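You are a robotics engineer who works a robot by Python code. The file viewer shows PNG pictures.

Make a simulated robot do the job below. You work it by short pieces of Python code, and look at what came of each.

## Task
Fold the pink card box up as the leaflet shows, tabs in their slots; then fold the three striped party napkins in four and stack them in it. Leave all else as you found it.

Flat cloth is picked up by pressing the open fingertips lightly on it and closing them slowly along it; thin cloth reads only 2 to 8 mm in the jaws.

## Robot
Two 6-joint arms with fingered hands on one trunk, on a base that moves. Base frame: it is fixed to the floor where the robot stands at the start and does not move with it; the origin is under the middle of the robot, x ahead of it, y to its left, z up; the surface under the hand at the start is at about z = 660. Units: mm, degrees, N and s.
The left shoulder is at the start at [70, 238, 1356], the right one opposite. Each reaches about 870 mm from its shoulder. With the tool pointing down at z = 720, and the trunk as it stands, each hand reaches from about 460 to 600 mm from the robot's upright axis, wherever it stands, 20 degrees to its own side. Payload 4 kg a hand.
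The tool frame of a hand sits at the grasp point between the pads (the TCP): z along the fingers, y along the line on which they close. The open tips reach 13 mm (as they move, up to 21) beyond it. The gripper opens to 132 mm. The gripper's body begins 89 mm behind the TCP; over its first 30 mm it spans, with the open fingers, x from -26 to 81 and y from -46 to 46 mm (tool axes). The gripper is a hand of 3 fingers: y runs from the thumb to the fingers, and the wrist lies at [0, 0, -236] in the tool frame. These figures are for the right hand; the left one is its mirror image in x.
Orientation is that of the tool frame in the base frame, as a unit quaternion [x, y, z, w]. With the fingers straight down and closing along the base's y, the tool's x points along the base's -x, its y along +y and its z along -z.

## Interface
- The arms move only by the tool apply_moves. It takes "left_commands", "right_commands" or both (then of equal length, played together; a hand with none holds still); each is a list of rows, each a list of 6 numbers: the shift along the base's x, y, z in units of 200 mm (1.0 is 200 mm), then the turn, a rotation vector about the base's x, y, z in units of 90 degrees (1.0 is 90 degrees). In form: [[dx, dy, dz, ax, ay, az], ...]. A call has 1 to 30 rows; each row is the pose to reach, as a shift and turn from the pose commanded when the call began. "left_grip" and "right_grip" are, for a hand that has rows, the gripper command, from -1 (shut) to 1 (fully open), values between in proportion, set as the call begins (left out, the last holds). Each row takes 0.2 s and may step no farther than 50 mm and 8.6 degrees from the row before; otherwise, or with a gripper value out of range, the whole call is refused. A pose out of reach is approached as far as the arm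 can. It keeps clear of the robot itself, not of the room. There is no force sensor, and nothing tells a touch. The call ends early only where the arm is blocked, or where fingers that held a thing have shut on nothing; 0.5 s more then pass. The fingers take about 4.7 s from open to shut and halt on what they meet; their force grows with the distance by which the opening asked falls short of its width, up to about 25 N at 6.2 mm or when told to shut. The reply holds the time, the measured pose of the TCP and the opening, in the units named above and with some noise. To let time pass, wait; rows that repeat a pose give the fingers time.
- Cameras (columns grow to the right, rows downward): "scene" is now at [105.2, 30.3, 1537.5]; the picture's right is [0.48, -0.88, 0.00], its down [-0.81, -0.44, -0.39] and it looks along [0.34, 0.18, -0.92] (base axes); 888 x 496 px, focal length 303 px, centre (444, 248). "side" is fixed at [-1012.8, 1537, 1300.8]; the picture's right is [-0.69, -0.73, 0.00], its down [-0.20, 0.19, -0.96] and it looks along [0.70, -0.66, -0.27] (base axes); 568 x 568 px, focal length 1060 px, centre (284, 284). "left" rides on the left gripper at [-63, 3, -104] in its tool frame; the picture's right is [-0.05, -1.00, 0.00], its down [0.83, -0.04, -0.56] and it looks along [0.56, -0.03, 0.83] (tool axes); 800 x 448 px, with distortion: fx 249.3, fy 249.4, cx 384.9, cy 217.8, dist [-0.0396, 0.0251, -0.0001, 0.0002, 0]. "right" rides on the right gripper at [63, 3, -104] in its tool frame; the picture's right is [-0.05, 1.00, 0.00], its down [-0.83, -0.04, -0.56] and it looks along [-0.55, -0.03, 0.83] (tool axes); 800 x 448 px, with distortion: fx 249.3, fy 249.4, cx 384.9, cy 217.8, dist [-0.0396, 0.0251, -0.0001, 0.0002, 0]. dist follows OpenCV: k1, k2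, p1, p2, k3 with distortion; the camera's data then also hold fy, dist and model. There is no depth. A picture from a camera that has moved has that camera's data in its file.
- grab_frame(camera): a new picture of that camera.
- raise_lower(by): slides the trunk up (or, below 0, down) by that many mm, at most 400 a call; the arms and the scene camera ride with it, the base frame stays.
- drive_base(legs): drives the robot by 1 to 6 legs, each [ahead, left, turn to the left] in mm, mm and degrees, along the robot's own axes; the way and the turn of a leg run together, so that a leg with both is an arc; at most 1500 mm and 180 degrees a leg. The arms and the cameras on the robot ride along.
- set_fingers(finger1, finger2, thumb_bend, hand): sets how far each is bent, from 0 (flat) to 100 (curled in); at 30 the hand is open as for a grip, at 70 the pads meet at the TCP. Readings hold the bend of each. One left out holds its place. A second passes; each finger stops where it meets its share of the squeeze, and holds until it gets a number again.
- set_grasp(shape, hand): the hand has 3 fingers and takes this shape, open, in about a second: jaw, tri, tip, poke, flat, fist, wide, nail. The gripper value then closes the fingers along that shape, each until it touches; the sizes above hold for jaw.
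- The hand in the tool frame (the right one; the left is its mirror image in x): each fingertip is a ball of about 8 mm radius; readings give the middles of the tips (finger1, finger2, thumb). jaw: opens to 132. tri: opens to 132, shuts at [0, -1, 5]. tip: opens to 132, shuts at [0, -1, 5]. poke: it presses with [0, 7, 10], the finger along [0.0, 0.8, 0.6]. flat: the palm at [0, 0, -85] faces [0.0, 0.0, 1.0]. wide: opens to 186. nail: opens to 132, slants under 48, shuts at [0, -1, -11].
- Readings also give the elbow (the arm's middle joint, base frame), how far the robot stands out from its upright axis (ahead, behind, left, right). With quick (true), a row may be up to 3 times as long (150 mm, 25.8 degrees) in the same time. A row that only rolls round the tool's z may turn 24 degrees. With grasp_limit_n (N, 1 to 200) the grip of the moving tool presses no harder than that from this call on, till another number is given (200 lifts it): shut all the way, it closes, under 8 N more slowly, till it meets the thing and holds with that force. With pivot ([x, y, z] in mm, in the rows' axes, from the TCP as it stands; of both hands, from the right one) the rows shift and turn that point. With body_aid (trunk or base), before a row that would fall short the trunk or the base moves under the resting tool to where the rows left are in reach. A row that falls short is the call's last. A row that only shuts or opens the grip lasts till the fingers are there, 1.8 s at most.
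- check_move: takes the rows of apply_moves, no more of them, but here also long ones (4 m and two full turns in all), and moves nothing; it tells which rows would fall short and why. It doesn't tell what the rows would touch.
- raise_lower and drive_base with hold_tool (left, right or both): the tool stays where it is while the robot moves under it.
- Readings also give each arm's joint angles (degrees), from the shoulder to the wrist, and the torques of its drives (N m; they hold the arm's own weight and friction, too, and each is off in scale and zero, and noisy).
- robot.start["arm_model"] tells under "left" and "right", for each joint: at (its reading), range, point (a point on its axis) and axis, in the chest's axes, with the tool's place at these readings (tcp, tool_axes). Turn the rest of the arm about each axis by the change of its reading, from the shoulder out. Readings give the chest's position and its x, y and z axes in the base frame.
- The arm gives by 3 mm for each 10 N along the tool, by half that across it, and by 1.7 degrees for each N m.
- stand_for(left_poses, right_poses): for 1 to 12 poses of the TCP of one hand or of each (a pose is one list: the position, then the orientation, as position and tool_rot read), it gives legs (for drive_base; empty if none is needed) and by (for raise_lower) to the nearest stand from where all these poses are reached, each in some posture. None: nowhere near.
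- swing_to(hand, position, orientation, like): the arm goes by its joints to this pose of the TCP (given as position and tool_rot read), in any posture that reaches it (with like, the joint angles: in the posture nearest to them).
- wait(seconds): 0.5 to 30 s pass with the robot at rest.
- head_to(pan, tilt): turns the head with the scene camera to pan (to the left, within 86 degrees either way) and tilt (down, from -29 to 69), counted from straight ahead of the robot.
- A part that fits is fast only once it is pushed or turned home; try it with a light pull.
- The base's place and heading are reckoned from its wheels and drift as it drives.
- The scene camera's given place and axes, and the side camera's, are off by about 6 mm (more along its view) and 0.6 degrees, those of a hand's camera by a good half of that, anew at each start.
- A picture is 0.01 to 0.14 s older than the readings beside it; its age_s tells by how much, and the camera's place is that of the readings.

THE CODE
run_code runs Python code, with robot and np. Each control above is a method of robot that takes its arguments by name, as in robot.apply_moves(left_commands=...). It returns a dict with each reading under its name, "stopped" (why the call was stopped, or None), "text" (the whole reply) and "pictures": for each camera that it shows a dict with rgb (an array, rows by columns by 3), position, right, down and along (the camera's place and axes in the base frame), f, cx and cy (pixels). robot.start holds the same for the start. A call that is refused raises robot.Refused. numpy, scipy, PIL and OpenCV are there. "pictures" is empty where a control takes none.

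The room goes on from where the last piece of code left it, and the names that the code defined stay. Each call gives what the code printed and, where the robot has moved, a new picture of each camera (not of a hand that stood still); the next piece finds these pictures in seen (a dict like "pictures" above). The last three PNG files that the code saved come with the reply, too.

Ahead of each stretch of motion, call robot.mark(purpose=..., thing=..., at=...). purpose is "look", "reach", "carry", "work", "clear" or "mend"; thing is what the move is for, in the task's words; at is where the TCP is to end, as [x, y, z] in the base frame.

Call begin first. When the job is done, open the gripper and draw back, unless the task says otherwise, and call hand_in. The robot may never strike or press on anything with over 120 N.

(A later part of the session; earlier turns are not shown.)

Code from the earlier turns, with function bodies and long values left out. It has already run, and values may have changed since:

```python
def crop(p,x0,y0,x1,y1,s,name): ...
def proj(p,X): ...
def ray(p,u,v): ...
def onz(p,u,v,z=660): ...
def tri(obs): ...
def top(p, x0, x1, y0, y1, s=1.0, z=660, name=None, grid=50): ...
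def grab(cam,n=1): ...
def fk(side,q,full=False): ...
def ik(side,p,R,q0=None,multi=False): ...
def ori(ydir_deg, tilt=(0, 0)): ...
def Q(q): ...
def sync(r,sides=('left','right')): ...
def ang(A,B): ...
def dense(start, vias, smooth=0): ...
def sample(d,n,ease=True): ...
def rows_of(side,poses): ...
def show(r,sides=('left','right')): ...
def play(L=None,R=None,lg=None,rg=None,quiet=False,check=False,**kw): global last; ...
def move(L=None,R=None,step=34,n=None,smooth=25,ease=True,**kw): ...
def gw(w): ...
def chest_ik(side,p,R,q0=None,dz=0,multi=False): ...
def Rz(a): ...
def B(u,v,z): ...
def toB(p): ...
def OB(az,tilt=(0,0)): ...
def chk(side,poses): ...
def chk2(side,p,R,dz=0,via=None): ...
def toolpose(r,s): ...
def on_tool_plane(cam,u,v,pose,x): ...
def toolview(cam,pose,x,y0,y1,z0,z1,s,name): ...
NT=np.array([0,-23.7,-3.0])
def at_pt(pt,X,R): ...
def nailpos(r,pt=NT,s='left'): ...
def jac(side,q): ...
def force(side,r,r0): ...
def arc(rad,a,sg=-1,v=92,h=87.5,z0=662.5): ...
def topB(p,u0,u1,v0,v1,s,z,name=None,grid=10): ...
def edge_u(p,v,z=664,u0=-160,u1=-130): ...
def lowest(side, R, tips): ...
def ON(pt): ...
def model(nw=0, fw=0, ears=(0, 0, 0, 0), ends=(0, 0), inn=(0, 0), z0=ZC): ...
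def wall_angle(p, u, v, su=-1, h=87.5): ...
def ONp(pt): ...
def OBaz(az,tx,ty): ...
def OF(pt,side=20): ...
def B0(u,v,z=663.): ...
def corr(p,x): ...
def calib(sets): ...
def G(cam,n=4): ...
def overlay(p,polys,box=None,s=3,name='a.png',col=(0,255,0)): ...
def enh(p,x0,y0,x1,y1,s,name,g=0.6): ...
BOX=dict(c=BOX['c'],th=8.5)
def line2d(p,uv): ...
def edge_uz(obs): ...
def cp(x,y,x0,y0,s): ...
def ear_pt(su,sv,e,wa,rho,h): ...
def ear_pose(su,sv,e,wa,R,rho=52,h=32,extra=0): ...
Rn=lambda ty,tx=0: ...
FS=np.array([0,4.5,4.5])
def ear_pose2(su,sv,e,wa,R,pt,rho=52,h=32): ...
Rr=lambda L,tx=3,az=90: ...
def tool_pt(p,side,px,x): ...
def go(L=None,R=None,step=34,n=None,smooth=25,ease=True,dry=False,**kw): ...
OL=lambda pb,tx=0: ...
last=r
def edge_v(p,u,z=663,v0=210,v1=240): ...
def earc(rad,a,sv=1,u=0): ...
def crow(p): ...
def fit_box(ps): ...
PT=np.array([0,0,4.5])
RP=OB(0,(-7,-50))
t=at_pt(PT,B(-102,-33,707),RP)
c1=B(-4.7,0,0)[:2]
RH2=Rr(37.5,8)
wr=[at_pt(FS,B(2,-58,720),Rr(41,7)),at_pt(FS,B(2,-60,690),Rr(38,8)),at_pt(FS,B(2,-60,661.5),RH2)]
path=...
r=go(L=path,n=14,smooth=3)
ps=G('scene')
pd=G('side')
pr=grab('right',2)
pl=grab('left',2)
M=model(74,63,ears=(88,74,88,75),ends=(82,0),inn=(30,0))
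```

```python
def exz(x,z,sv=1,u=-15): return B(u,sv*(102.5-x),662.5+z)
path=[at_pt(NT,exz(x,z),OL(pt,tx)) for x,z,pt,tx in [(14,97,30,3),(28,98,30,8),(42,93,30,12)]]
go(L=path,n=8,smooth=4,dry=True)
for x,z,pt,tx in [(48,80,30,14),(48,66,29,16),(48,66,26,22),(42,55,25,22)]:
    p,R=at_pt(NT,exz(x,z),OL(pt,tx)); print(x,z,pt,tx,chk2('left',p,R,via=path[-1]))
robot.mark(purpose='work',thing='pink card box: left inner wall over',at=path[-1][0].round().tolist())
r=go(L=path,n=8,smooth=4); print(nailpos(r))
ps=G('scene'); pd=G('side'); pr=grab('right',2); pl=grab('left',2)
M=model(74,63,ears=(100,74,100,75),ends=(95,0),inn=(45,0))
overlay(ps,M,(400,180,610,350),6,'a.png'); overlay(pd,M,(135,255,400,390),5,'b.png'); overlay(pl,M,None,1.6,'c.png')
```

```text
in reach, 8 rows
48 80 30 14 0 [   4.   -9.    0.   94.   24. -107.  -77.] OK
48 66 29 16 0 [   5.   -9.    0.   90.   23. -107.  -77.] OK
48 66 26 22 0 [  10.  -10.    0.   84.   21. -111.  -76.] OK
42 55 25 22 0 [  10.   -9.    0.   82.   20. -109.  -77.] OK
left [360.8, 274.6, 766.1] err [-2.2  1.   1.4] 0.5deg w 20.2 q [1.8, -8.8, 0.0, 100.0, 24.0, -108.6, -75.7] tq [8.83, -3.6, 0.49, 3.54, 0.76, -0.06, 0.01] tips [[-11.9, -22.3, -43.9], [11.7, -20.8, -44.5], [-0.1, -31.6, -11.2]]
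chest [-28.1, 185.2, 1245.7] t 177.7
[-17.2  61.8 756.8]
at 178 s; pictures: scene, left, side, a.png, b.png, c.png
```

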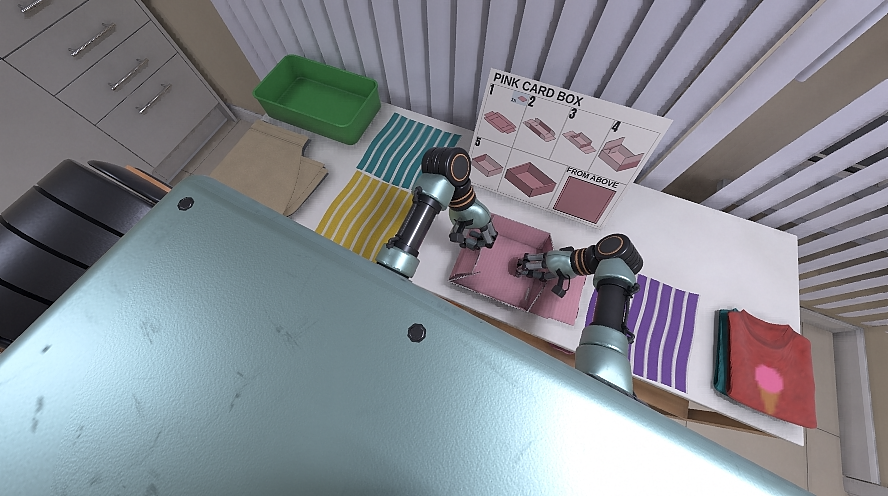

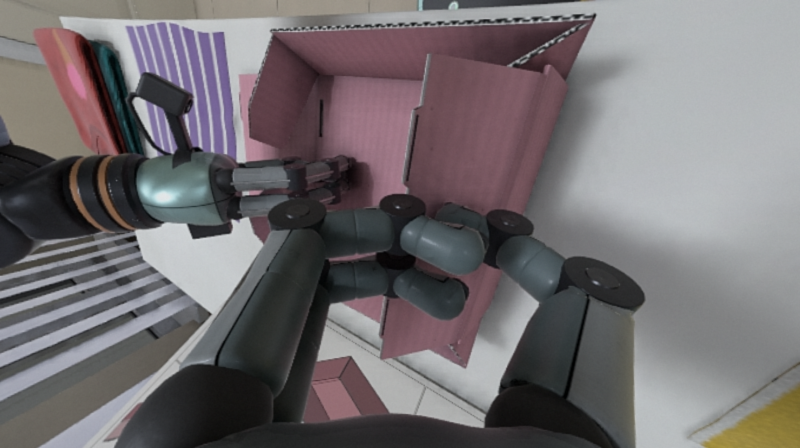

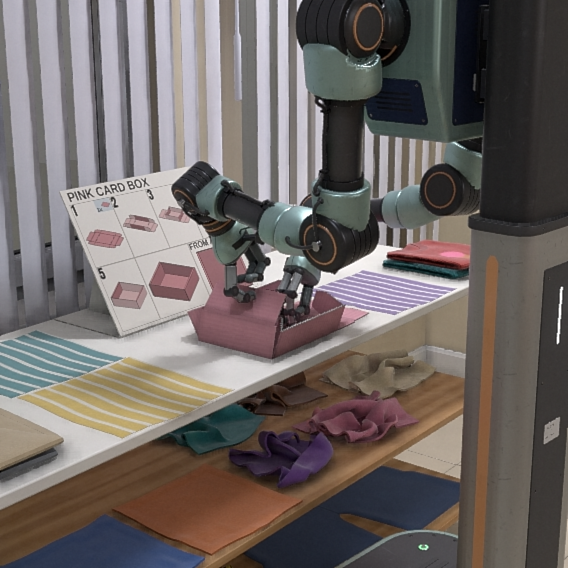

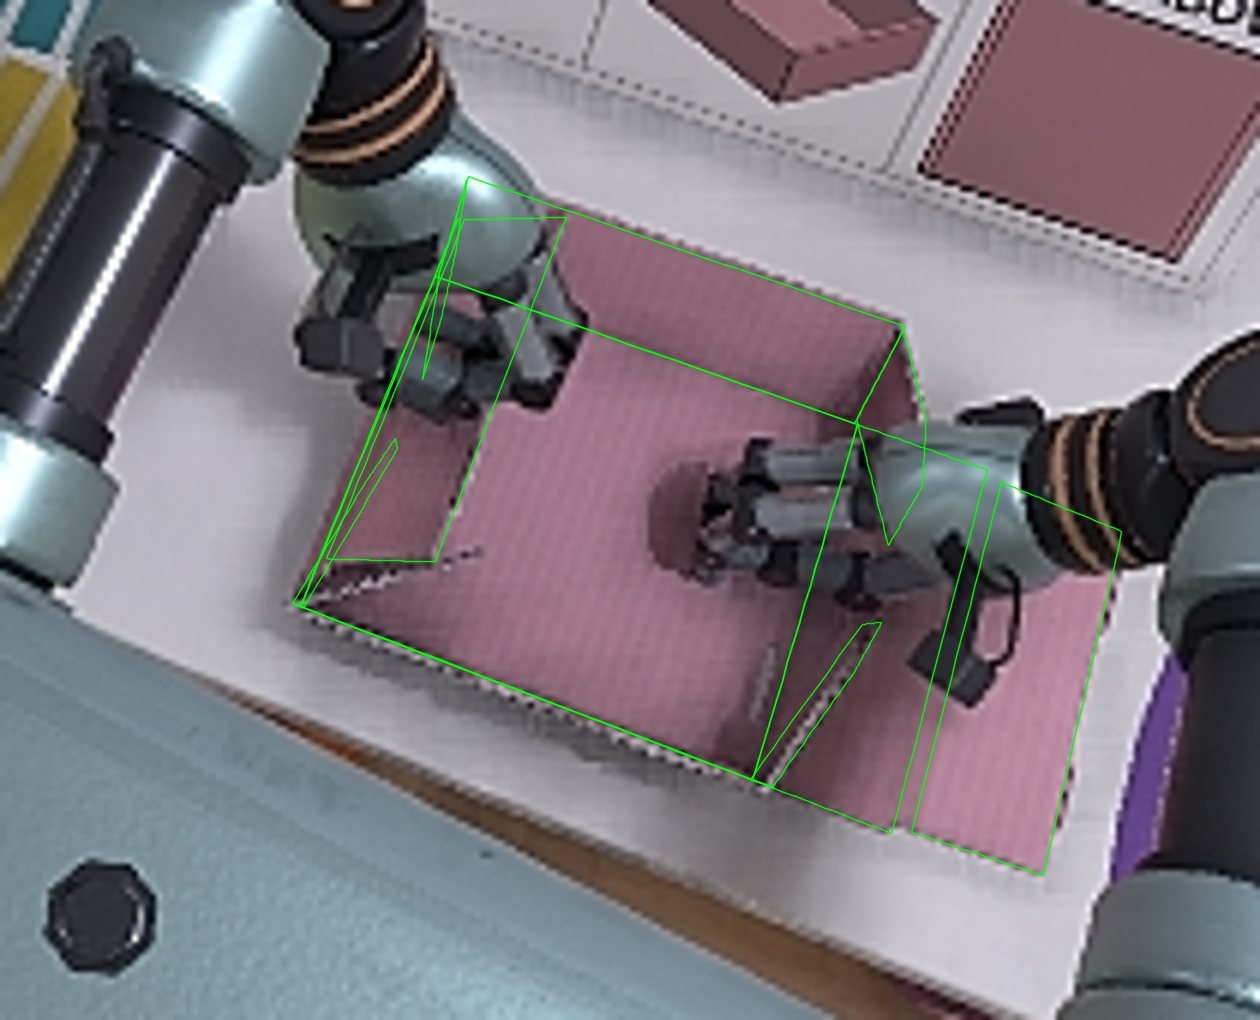

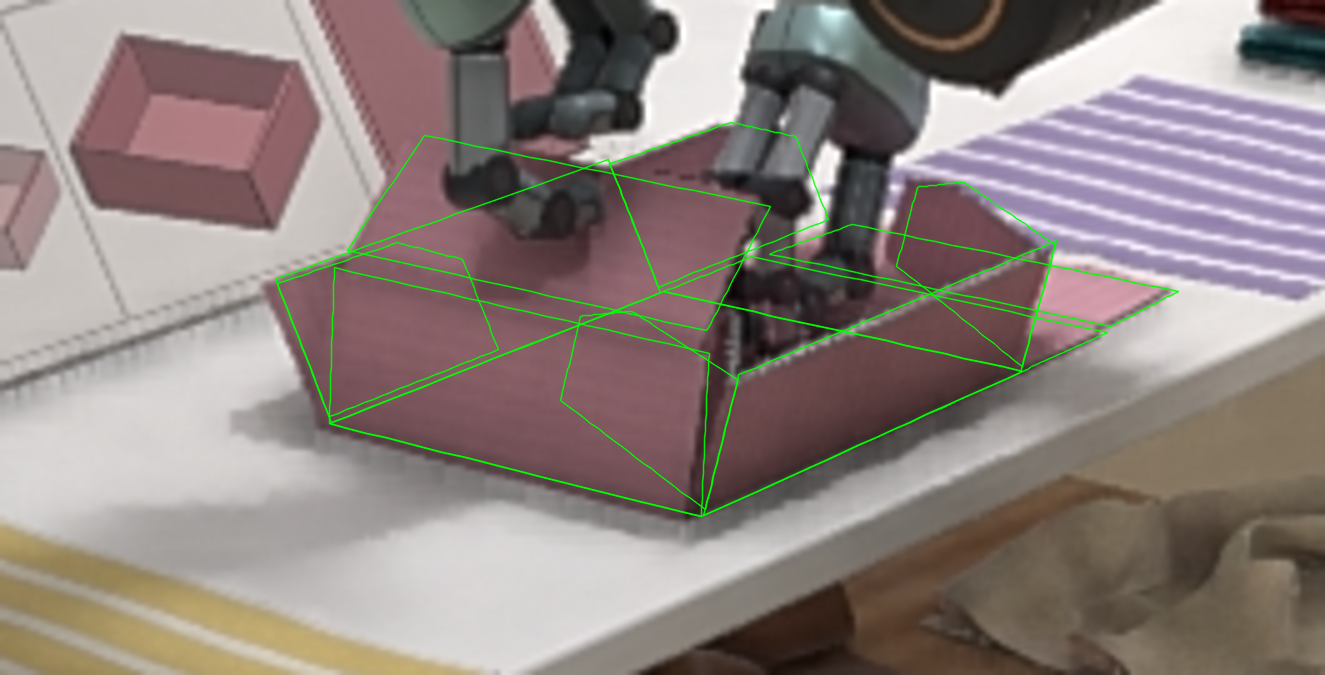

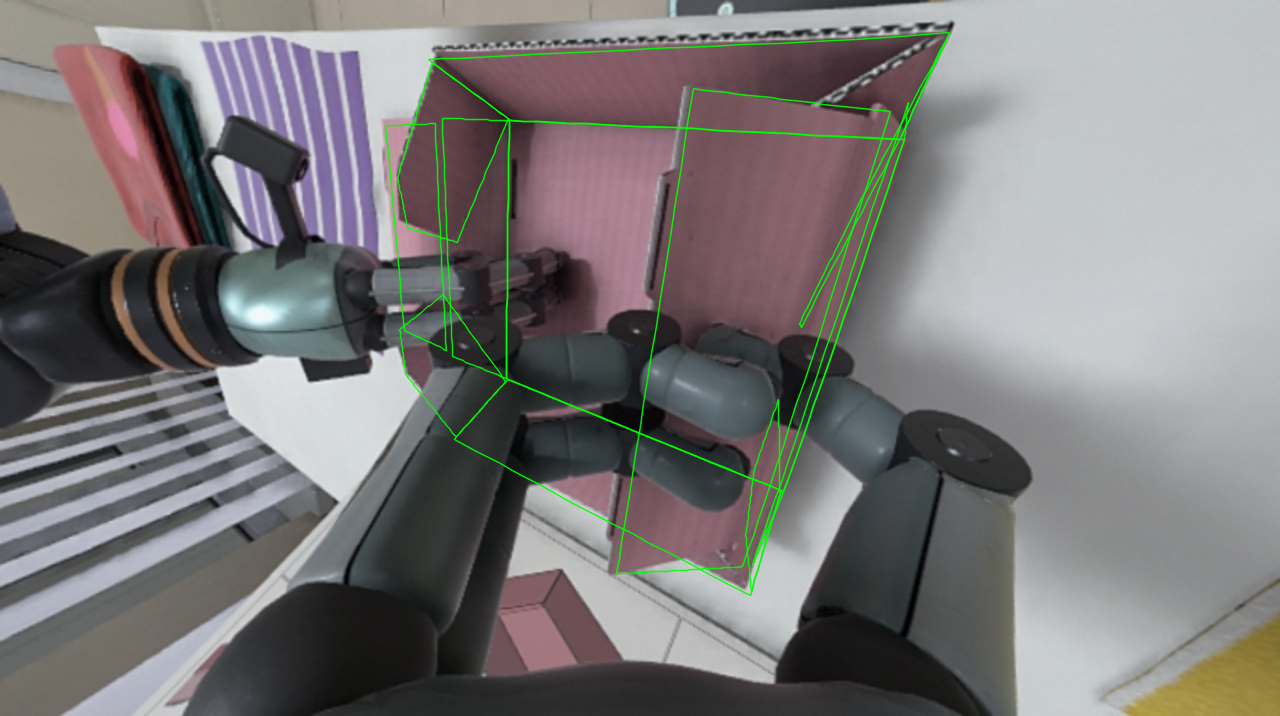

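```python
KN=np.array([0,-51.2,-21.2])
path=[at_pt(NT,exz(49,86),OL(30,13)),at_pt(NT,exz(54,79),OL(30,14)),at_pt(KN,exz(32,78),OL(33,14)),at_pt(KN,exz(42,74),OL(36,14))]
robot.mark(purpose='work',thing='pink card box: left inner wall over',at=path[-1][0].round().tolist())
r=go(L=path,n=8,smooth=4); print(nailpos(r,KN))
ps=G('scene'); pd=G('side'); pr=grab('right',2); pl=grab('left',2)
M=model(80,75,ears=(100,74,100,75),ends=(91,0),inn=(90,0))
overlay(ps,M,(400,180,610,350),6,'a.png'); overlay(pd,M,(135,255,400,390),5,'b.png'); overlay(pr,M,(400,0,800,330),3,'c.png')
```

```text
Traceback (most recent call last):
  File "code92", line 5, in <module>
    r=go(L=path,n=8,smooth=4); print(nailpos(r,KN))
  File "code76", line 11, in go
    if 'short' in t: raise RuntimeError('not moved: '+t.split('\n')[0])
                     ^^^^^^^^^^^^^^^^^^^^^^^^^^^^^^^^^^^^^^^^^^^^^^^^^^
RuntimeError: not moved: left hand would fall short: row 4, 5, 6 (row 4: the arm would meet the robot's body; short by 6.0 mm and 1.0 degrees; another posture of the arm reaches the last pose; with body_aid the robot looks for a place from which the rows are in reach)
at 178 s; pictures: scene, side
```

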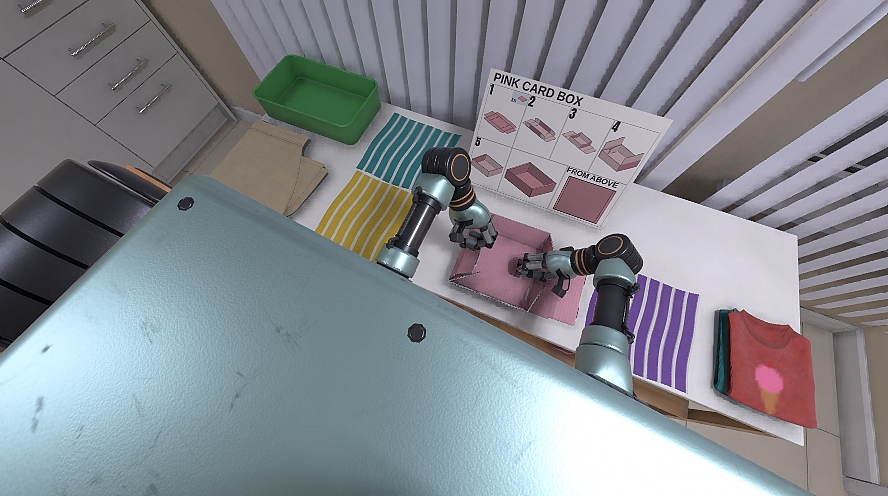

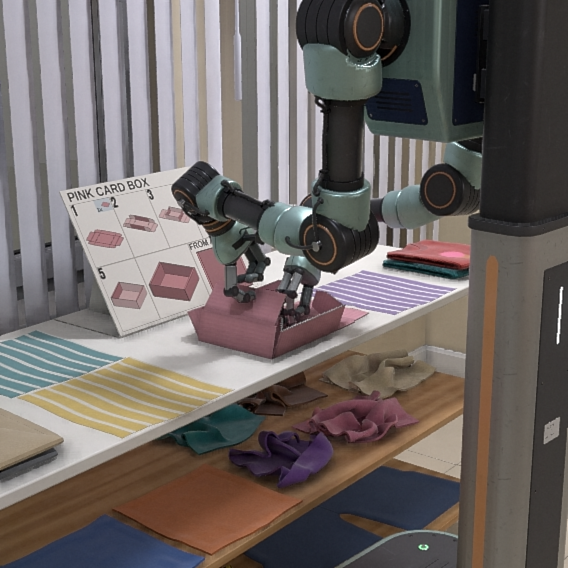

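```python
path=[at_pt(NT,exz(49,87),OL(31.5,14)),at_pt(NT,exz(55,81),OL(33,16)),at_pt(KN,exz(32,78),OL(36,16)),at_pt(KN,exz(42,74),OL(39,16))]
robot.mark(purpose='work',thing='pink card box: left inner wall over',at=path[-1][0].round().tolist())
r=go(L=path,n=8,smooth=4); print(nailpos(r,KN))
ps=G('scene'); pd=G('side'); pr=grab('right',2); pl=grab('left',2)
M=model(80,75,ears=(100,74,100,75),ends=(91,0),inn=(90,0))
overlay(ps,M,(400,180,610,350),6,'a.png'); overlay(pd,M,(135,255,400,390),5,'b.png'); overlay(pr,M,(400,0,800,330),3,'c.png')
```

```text
left [364.6, 243.2, 753.8] err [-2.1  0.5  1.2] 0.4deg w 19.2 q [3.5, -7.8, 0.0, 91.6, 34.0, -104.1, -76.0] tq [8.65, -2.96, 0.41, 3.56, 0.57, -0.06, 0.02] tips [[-11.9, -22.3, -43.9], [11.7, -20.8, -44.5], [0.5, -29.1, -12.4]]
chest [-27.9, 185.0, 1245.8] t 179.7
[-17.3  61.3 737.7]
at 180 s; pictures: scene, left, side, a.png, b.png, c.png
```

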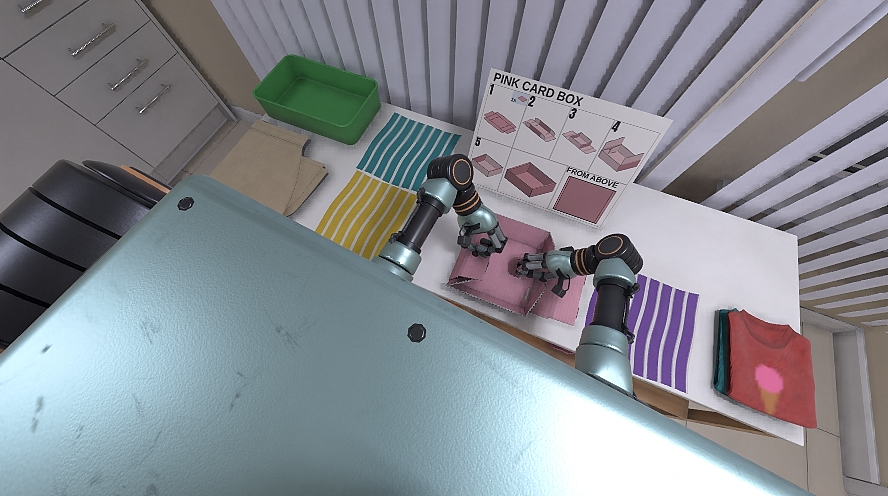

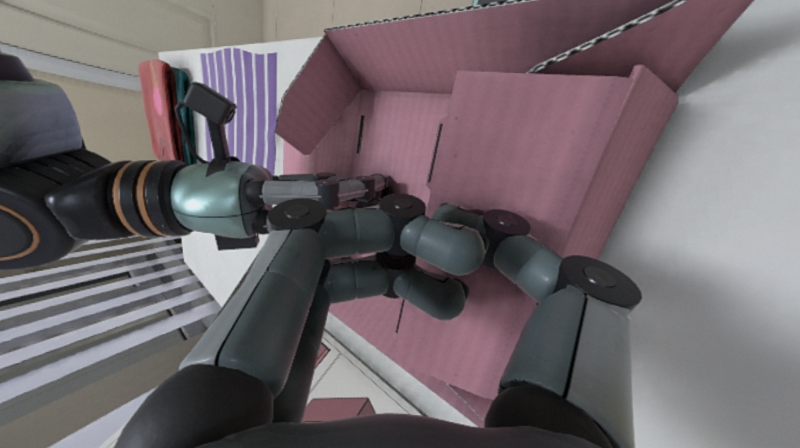

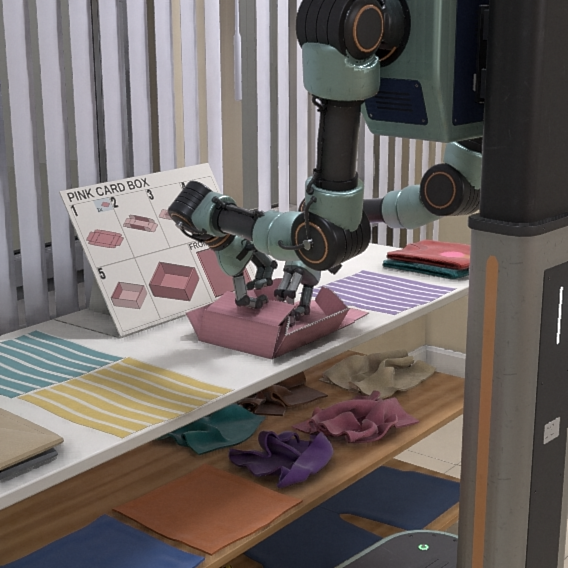

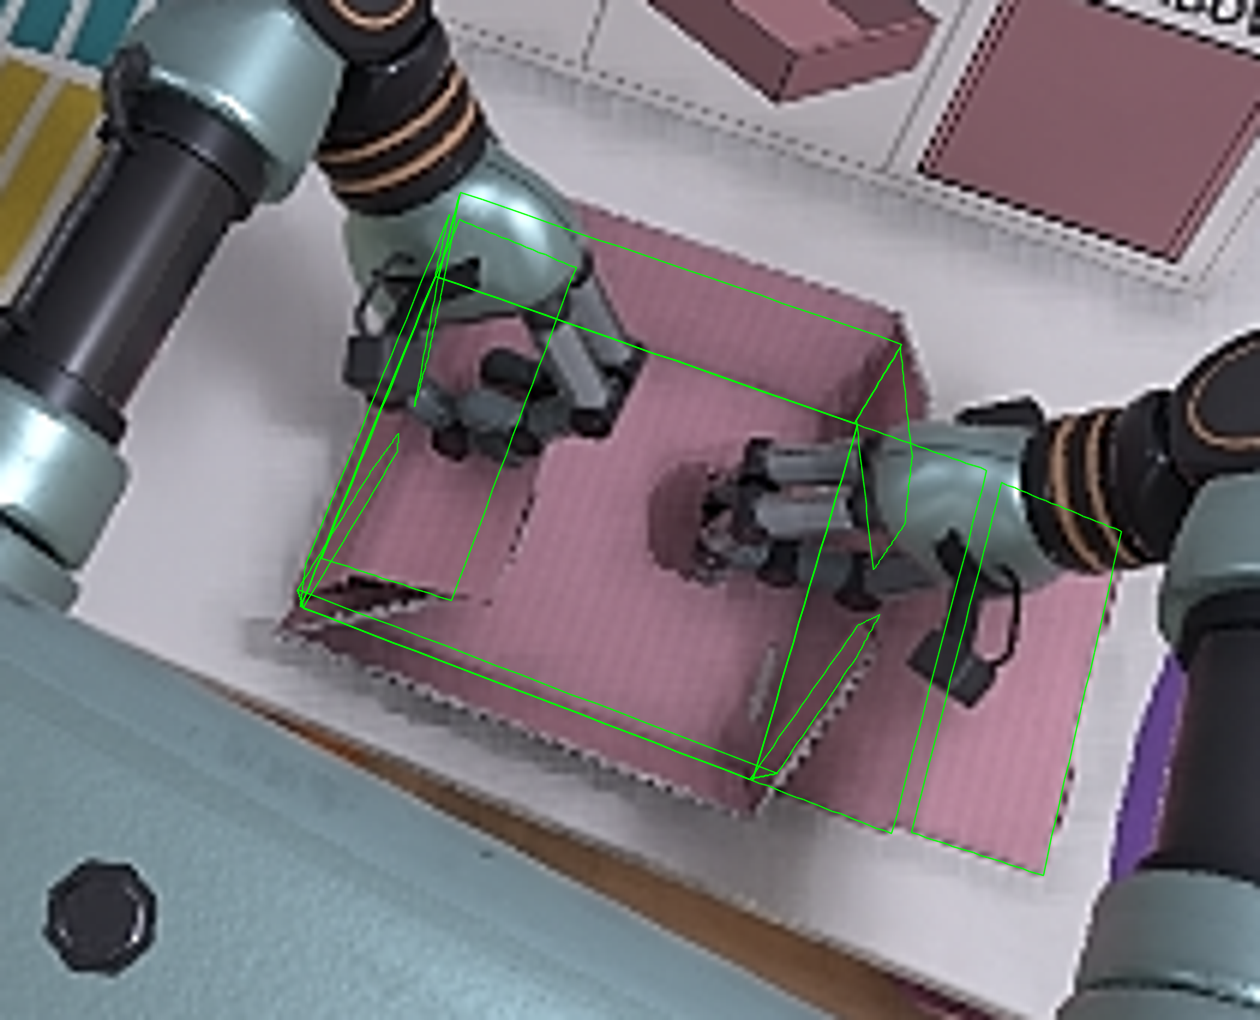

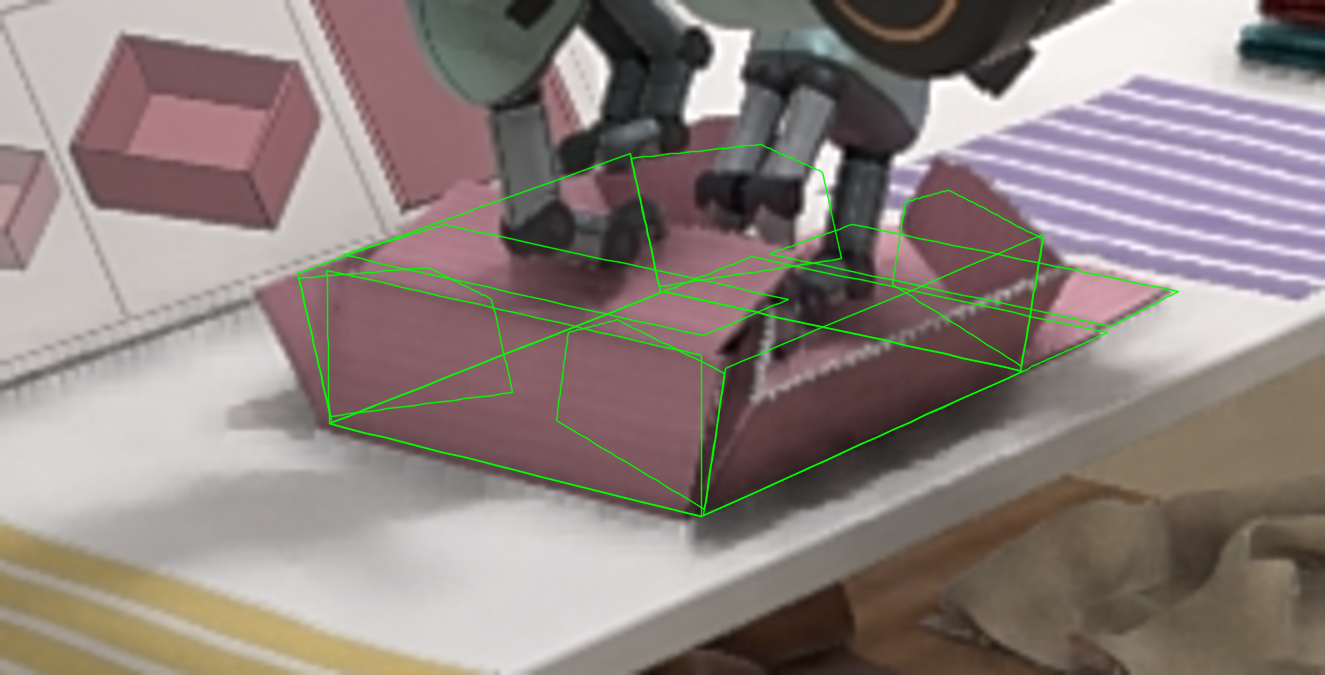

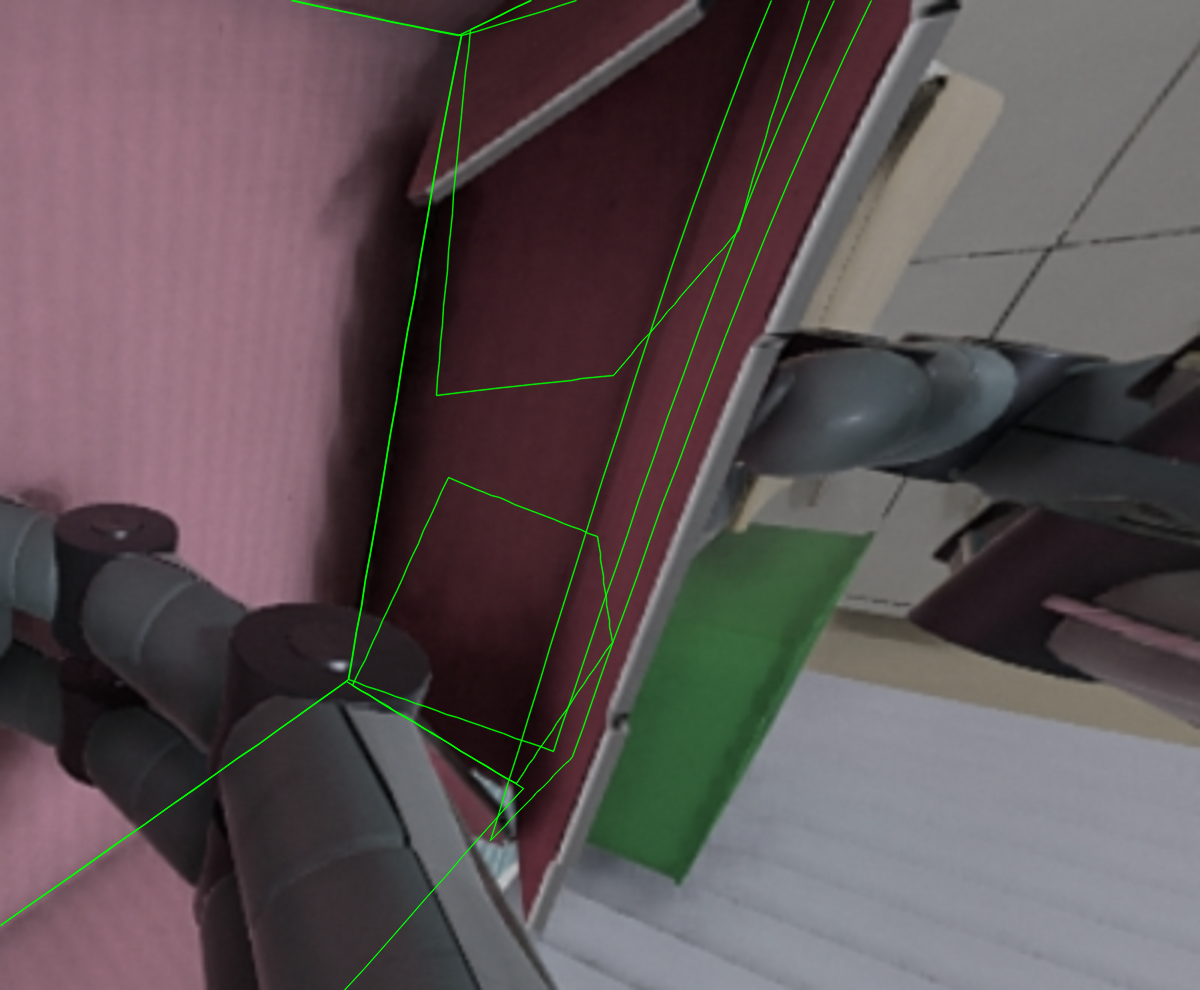

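```python
def on_u(p,px,u):
    o=toB(p['position']); d=Rz(-BOX['th'])@ray(p,*px); t=(u-o[0])/d[0]; X=o+t*d; return np.array([102.5-abs(X[1]),X[2]-662.5]).round(1)
print('tip',on_u(pl,(457,72),-81),'knee',on_u(pl,(641,66),-87.5),'base',on_u(pl,(678,95),-87.5))
M=model(57,57,ears=(142,74,140,75),ends=(104,0),inn=(63,0))
overlay(ps,M,(400,180,610,350),6,'a.png'); overlay(pd,M,(135,255,400,390),5,'b.png'); overlay(pl,M,None,1.6,'c.png')
```

```text
tip [79.4 74. ] knee [20.3 52.3] base [1.3 5. ]
at 180 s; pictures: a.png, b.png, c.png
```

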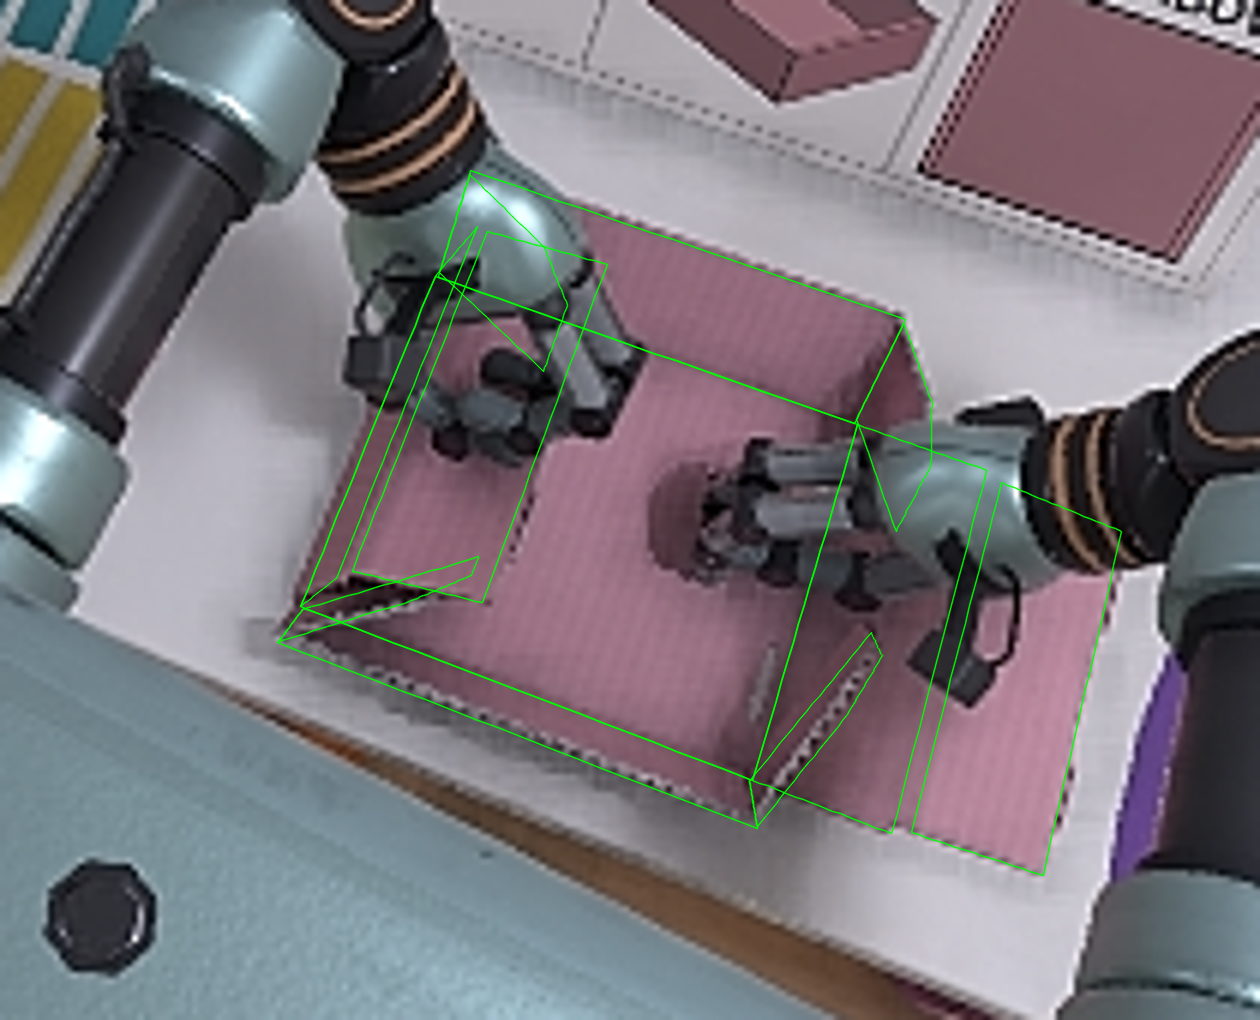

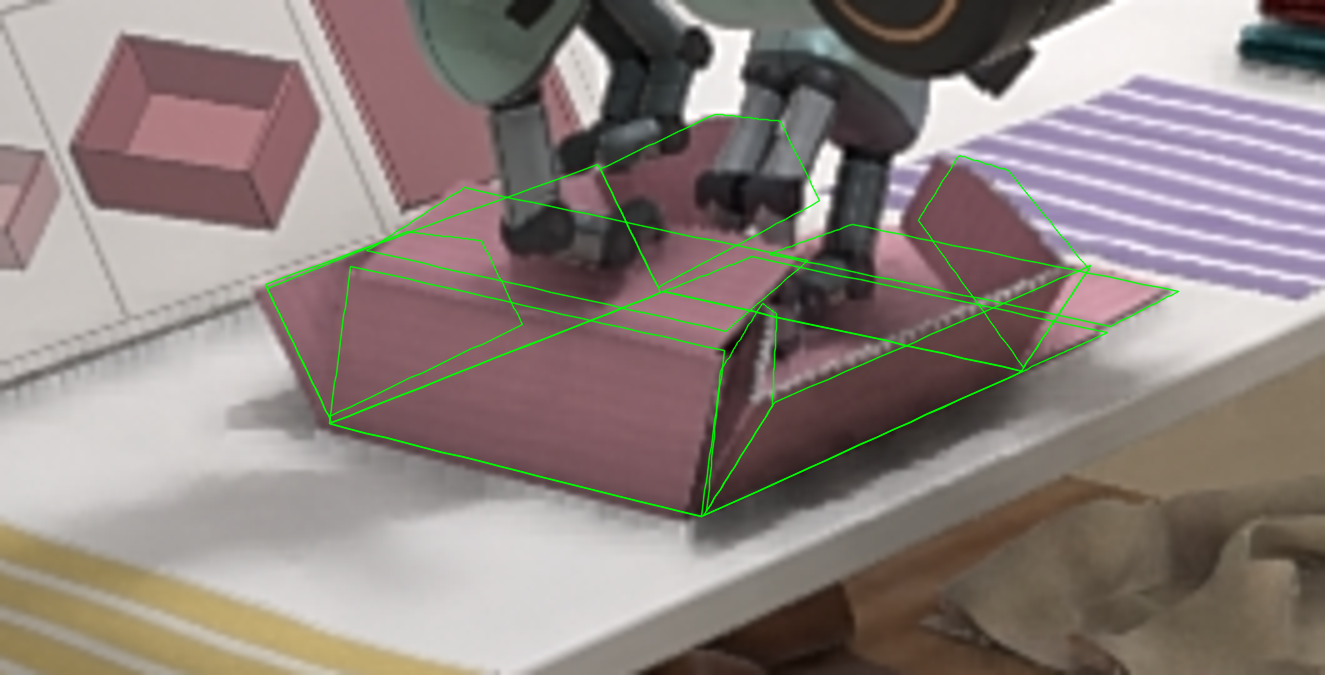

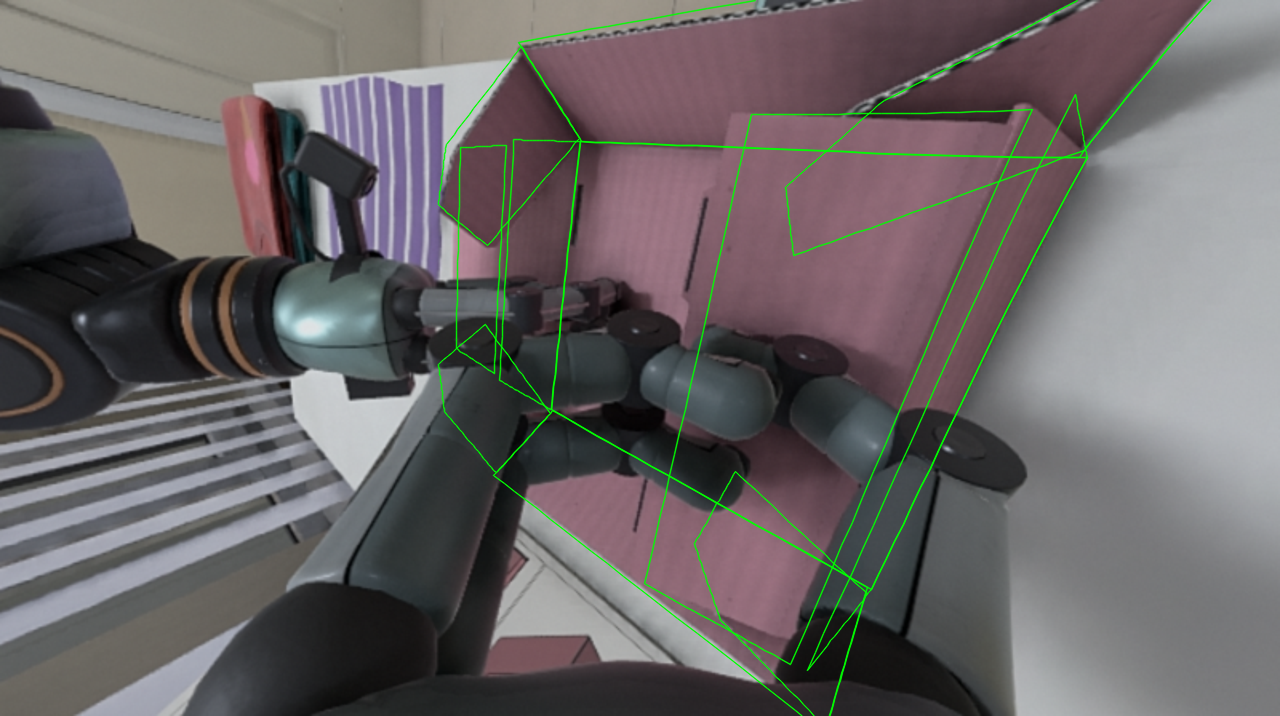

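```python
print(nailpos(last))
path=[at_pt(NT,exz(60,79),OL(35,16)),at_pt(NT,exz(47,78),OL(31,16)),at_pt(NT,exz(36,76),OL(27,17))]
robot.mark(purpose='mend',thing='pink card box: left end wall back upright, inner wall over',at=path[-1][0].round().tolist())
r=go(L=path,n=8,smooth=4); print(nailpos(r),nailpos(r,KN))
ps=G('scene'); pd=G('side'); pr=grab('right',2); pl=grab('left',2)
M=model(62,60,ears=(100,74,100,75),ends=(80,0),inn=(85,0))
overlay(ps,M,(400,180,610,350),6,'a.png'); overlay(pd,M,(135,255,400,390),5,'b.png'); overlay(pr,M,(400,0,800,330),3,'c.png')
```

```text
[-19.2  28.6 741.3]
left [360.3, 279.8, 747.9] err [-1.9  0.7  1.3] 0.4deg w 18.6 q [5.3, -8.5, 0.0, 92.8, 22.0, -110.4, -75.7] tq [9.56, -2.86, 0.48, 3.58, 0.32, -0.08, -0.08] tips [[-11.9, -22.3, -43.9], [11.7, -20.8, -44.5], [0.0, -28.1, -13.1]]
chest [-27.9, 184.9, 1245.8] t 181.7
[-16.9  67.5 739.9] [-13.8 100.2 743. ]
at 182 s; pictures: scene, left, side, a.png, b.png, c.png
```

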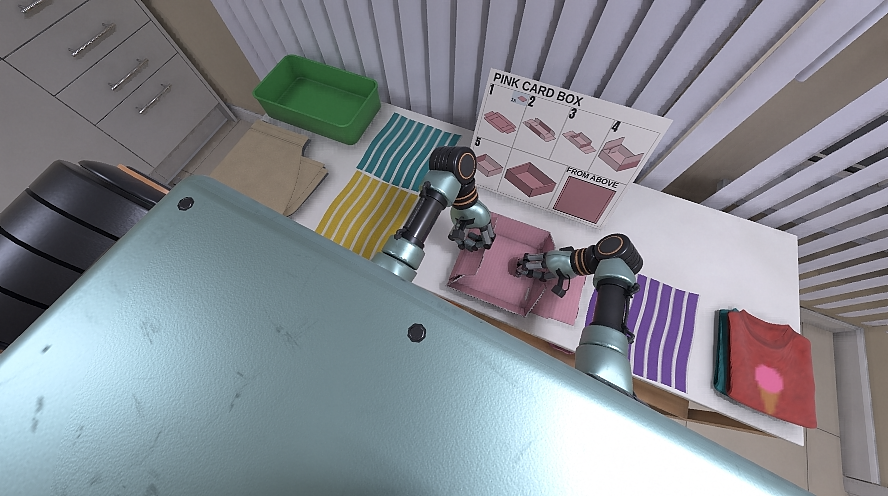

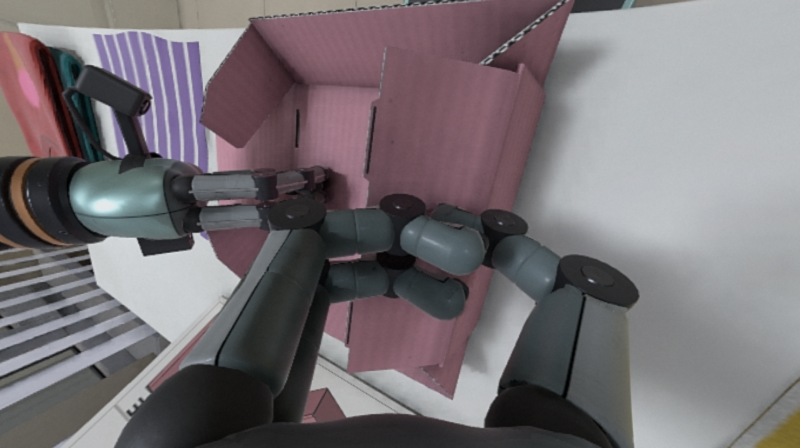

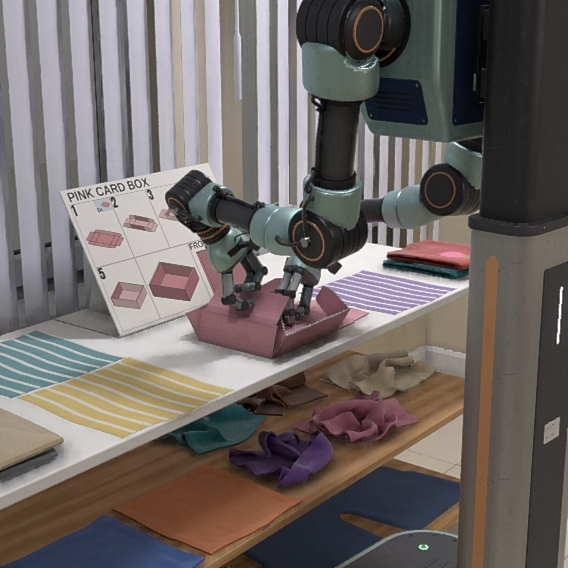

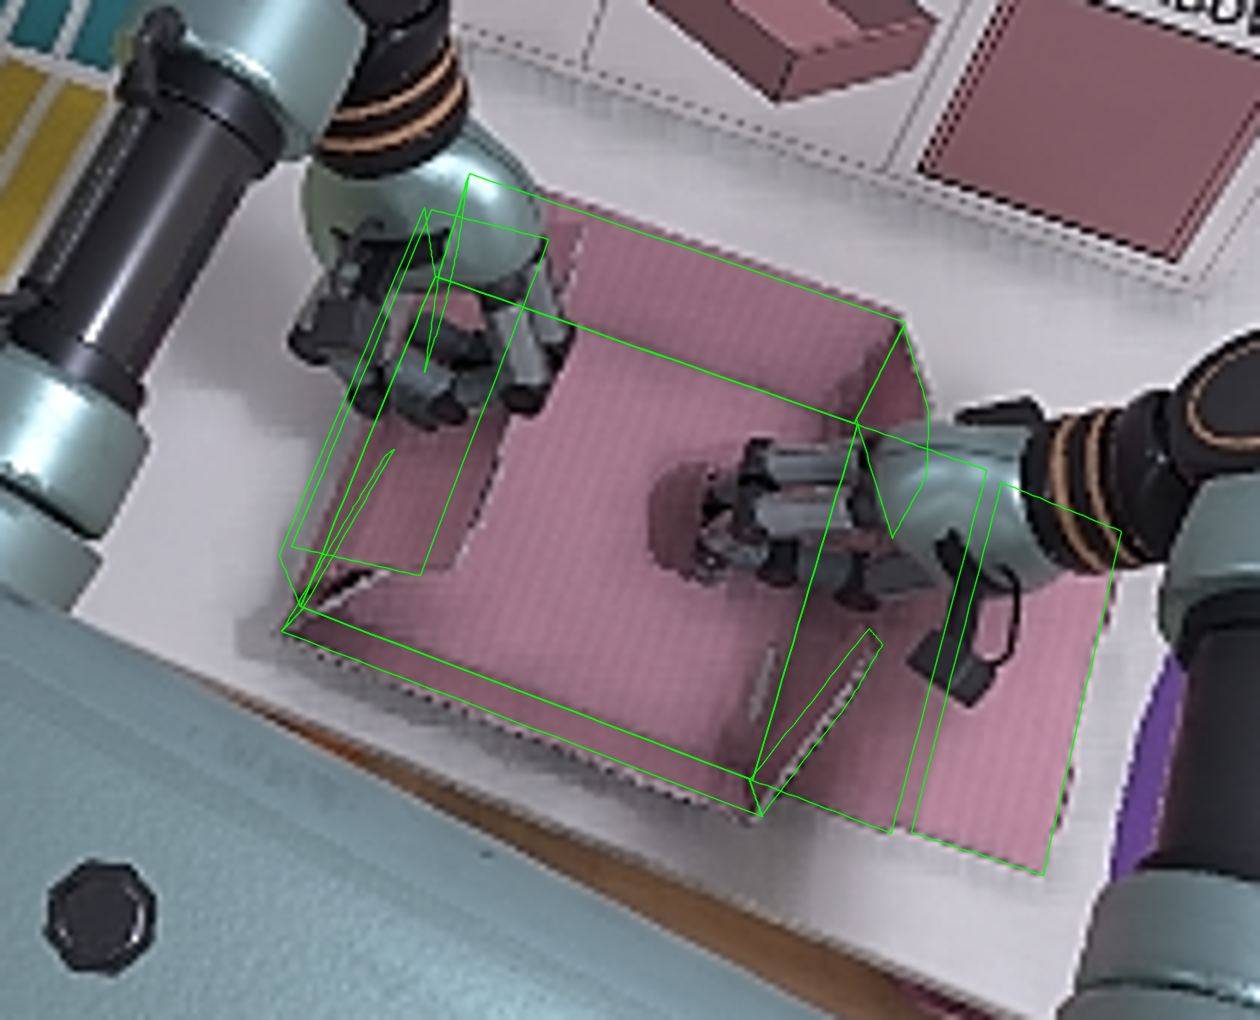

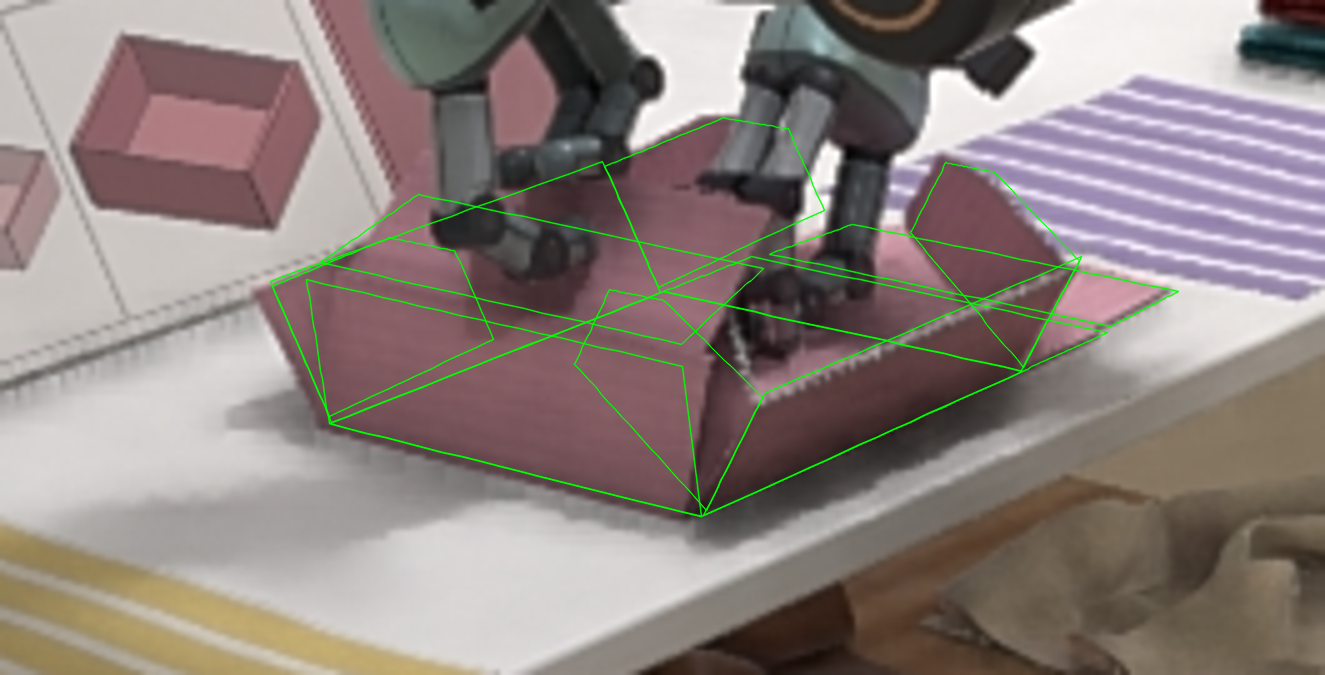

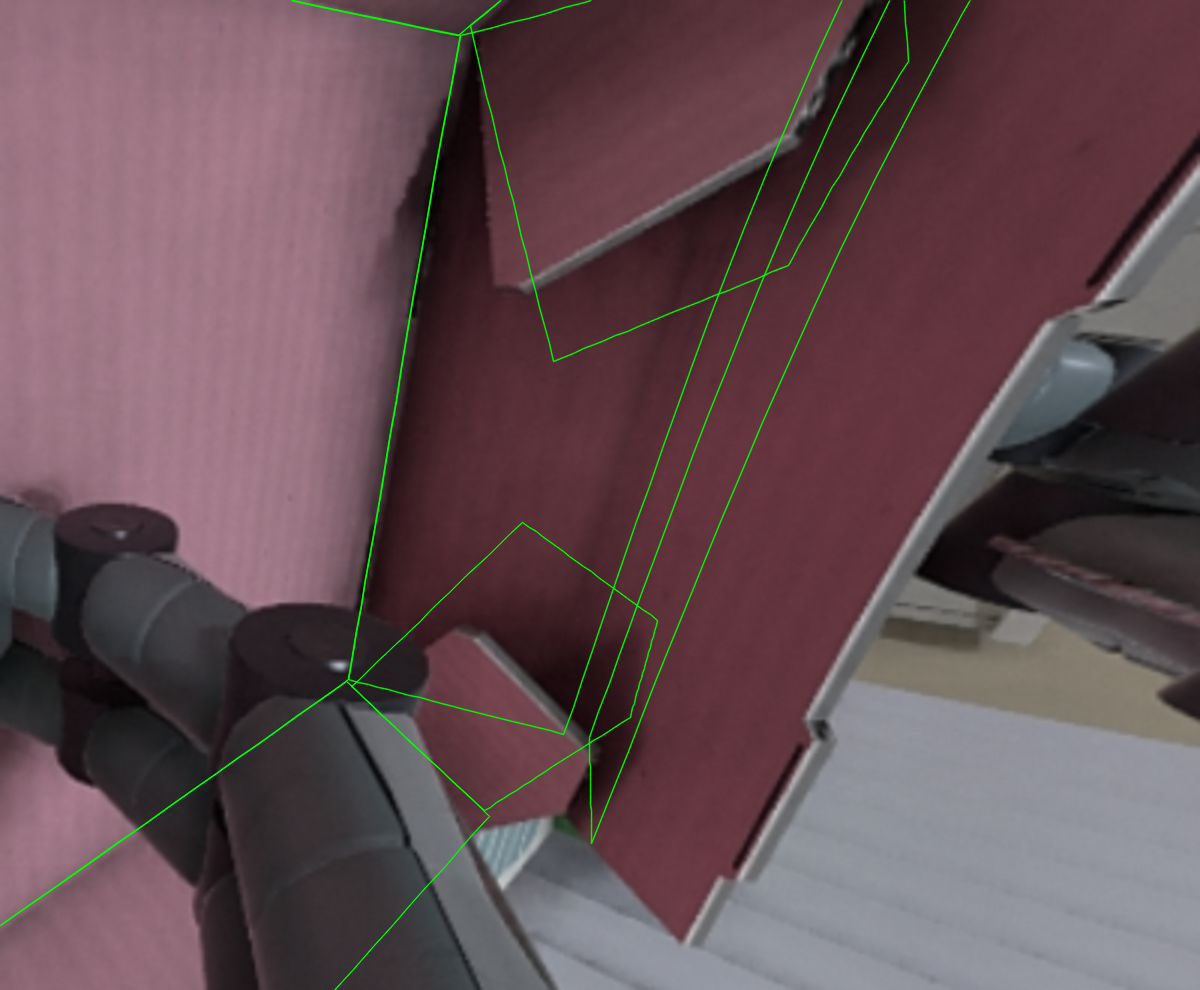

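```python
path=[at_pt(NT,exz(18,86),OL(29,12)),at_pt(NT,exz(-8,90),OL(33,7)),at_pt(NT,exz(-42,86),OL(40,3)),at_pt(NT,exz(-85,80,u=-8),OL(52)),(exz(-112,95,u=0),OL(62))]
robot.mark(purpose='mend',thing='pink card box: take the left end wall anew',at=path[-1][0].round().tolist())
r=go(L=path,n=13,smooth=10)
r=robot.set_grasp(shape='jaw',hand='left'); last=r
ps=G('scene'); pd=G('side'); pr=grab('right',2); pl=grab('left',2)
M=model(60,60,ears=(85,74,85,75),ends=(58,0),inn=(22,0))
overlay(ps,M,(400,180,610,350),6,'a.png'); overlay(pd,M,(135,255,400,390),5,'b.png'); overlay(pr,M,(400,0,800,330),3,'c.png')
```

```text
left [347.0, 449.8, 758.0] err [-1.4  0.2  0.5] 0.3deg w 19.7 q [-7.0, 32.4, 0.0, 80.5, 96.6, -81.8, -102.8] tq [5.77, 8.48, 0.49, 3.38, 0.52, -0.14, 0.03] tips [[-11.9, -22.3, -43.9], [11.7, -20.8, -44.5], [0.4, -29.7, -12.0]]
chest [-28.0, 185.8, 1245.7] t 184.8
at 186 s; pictures: scene, left, side, a.png, b.png, c.png
```

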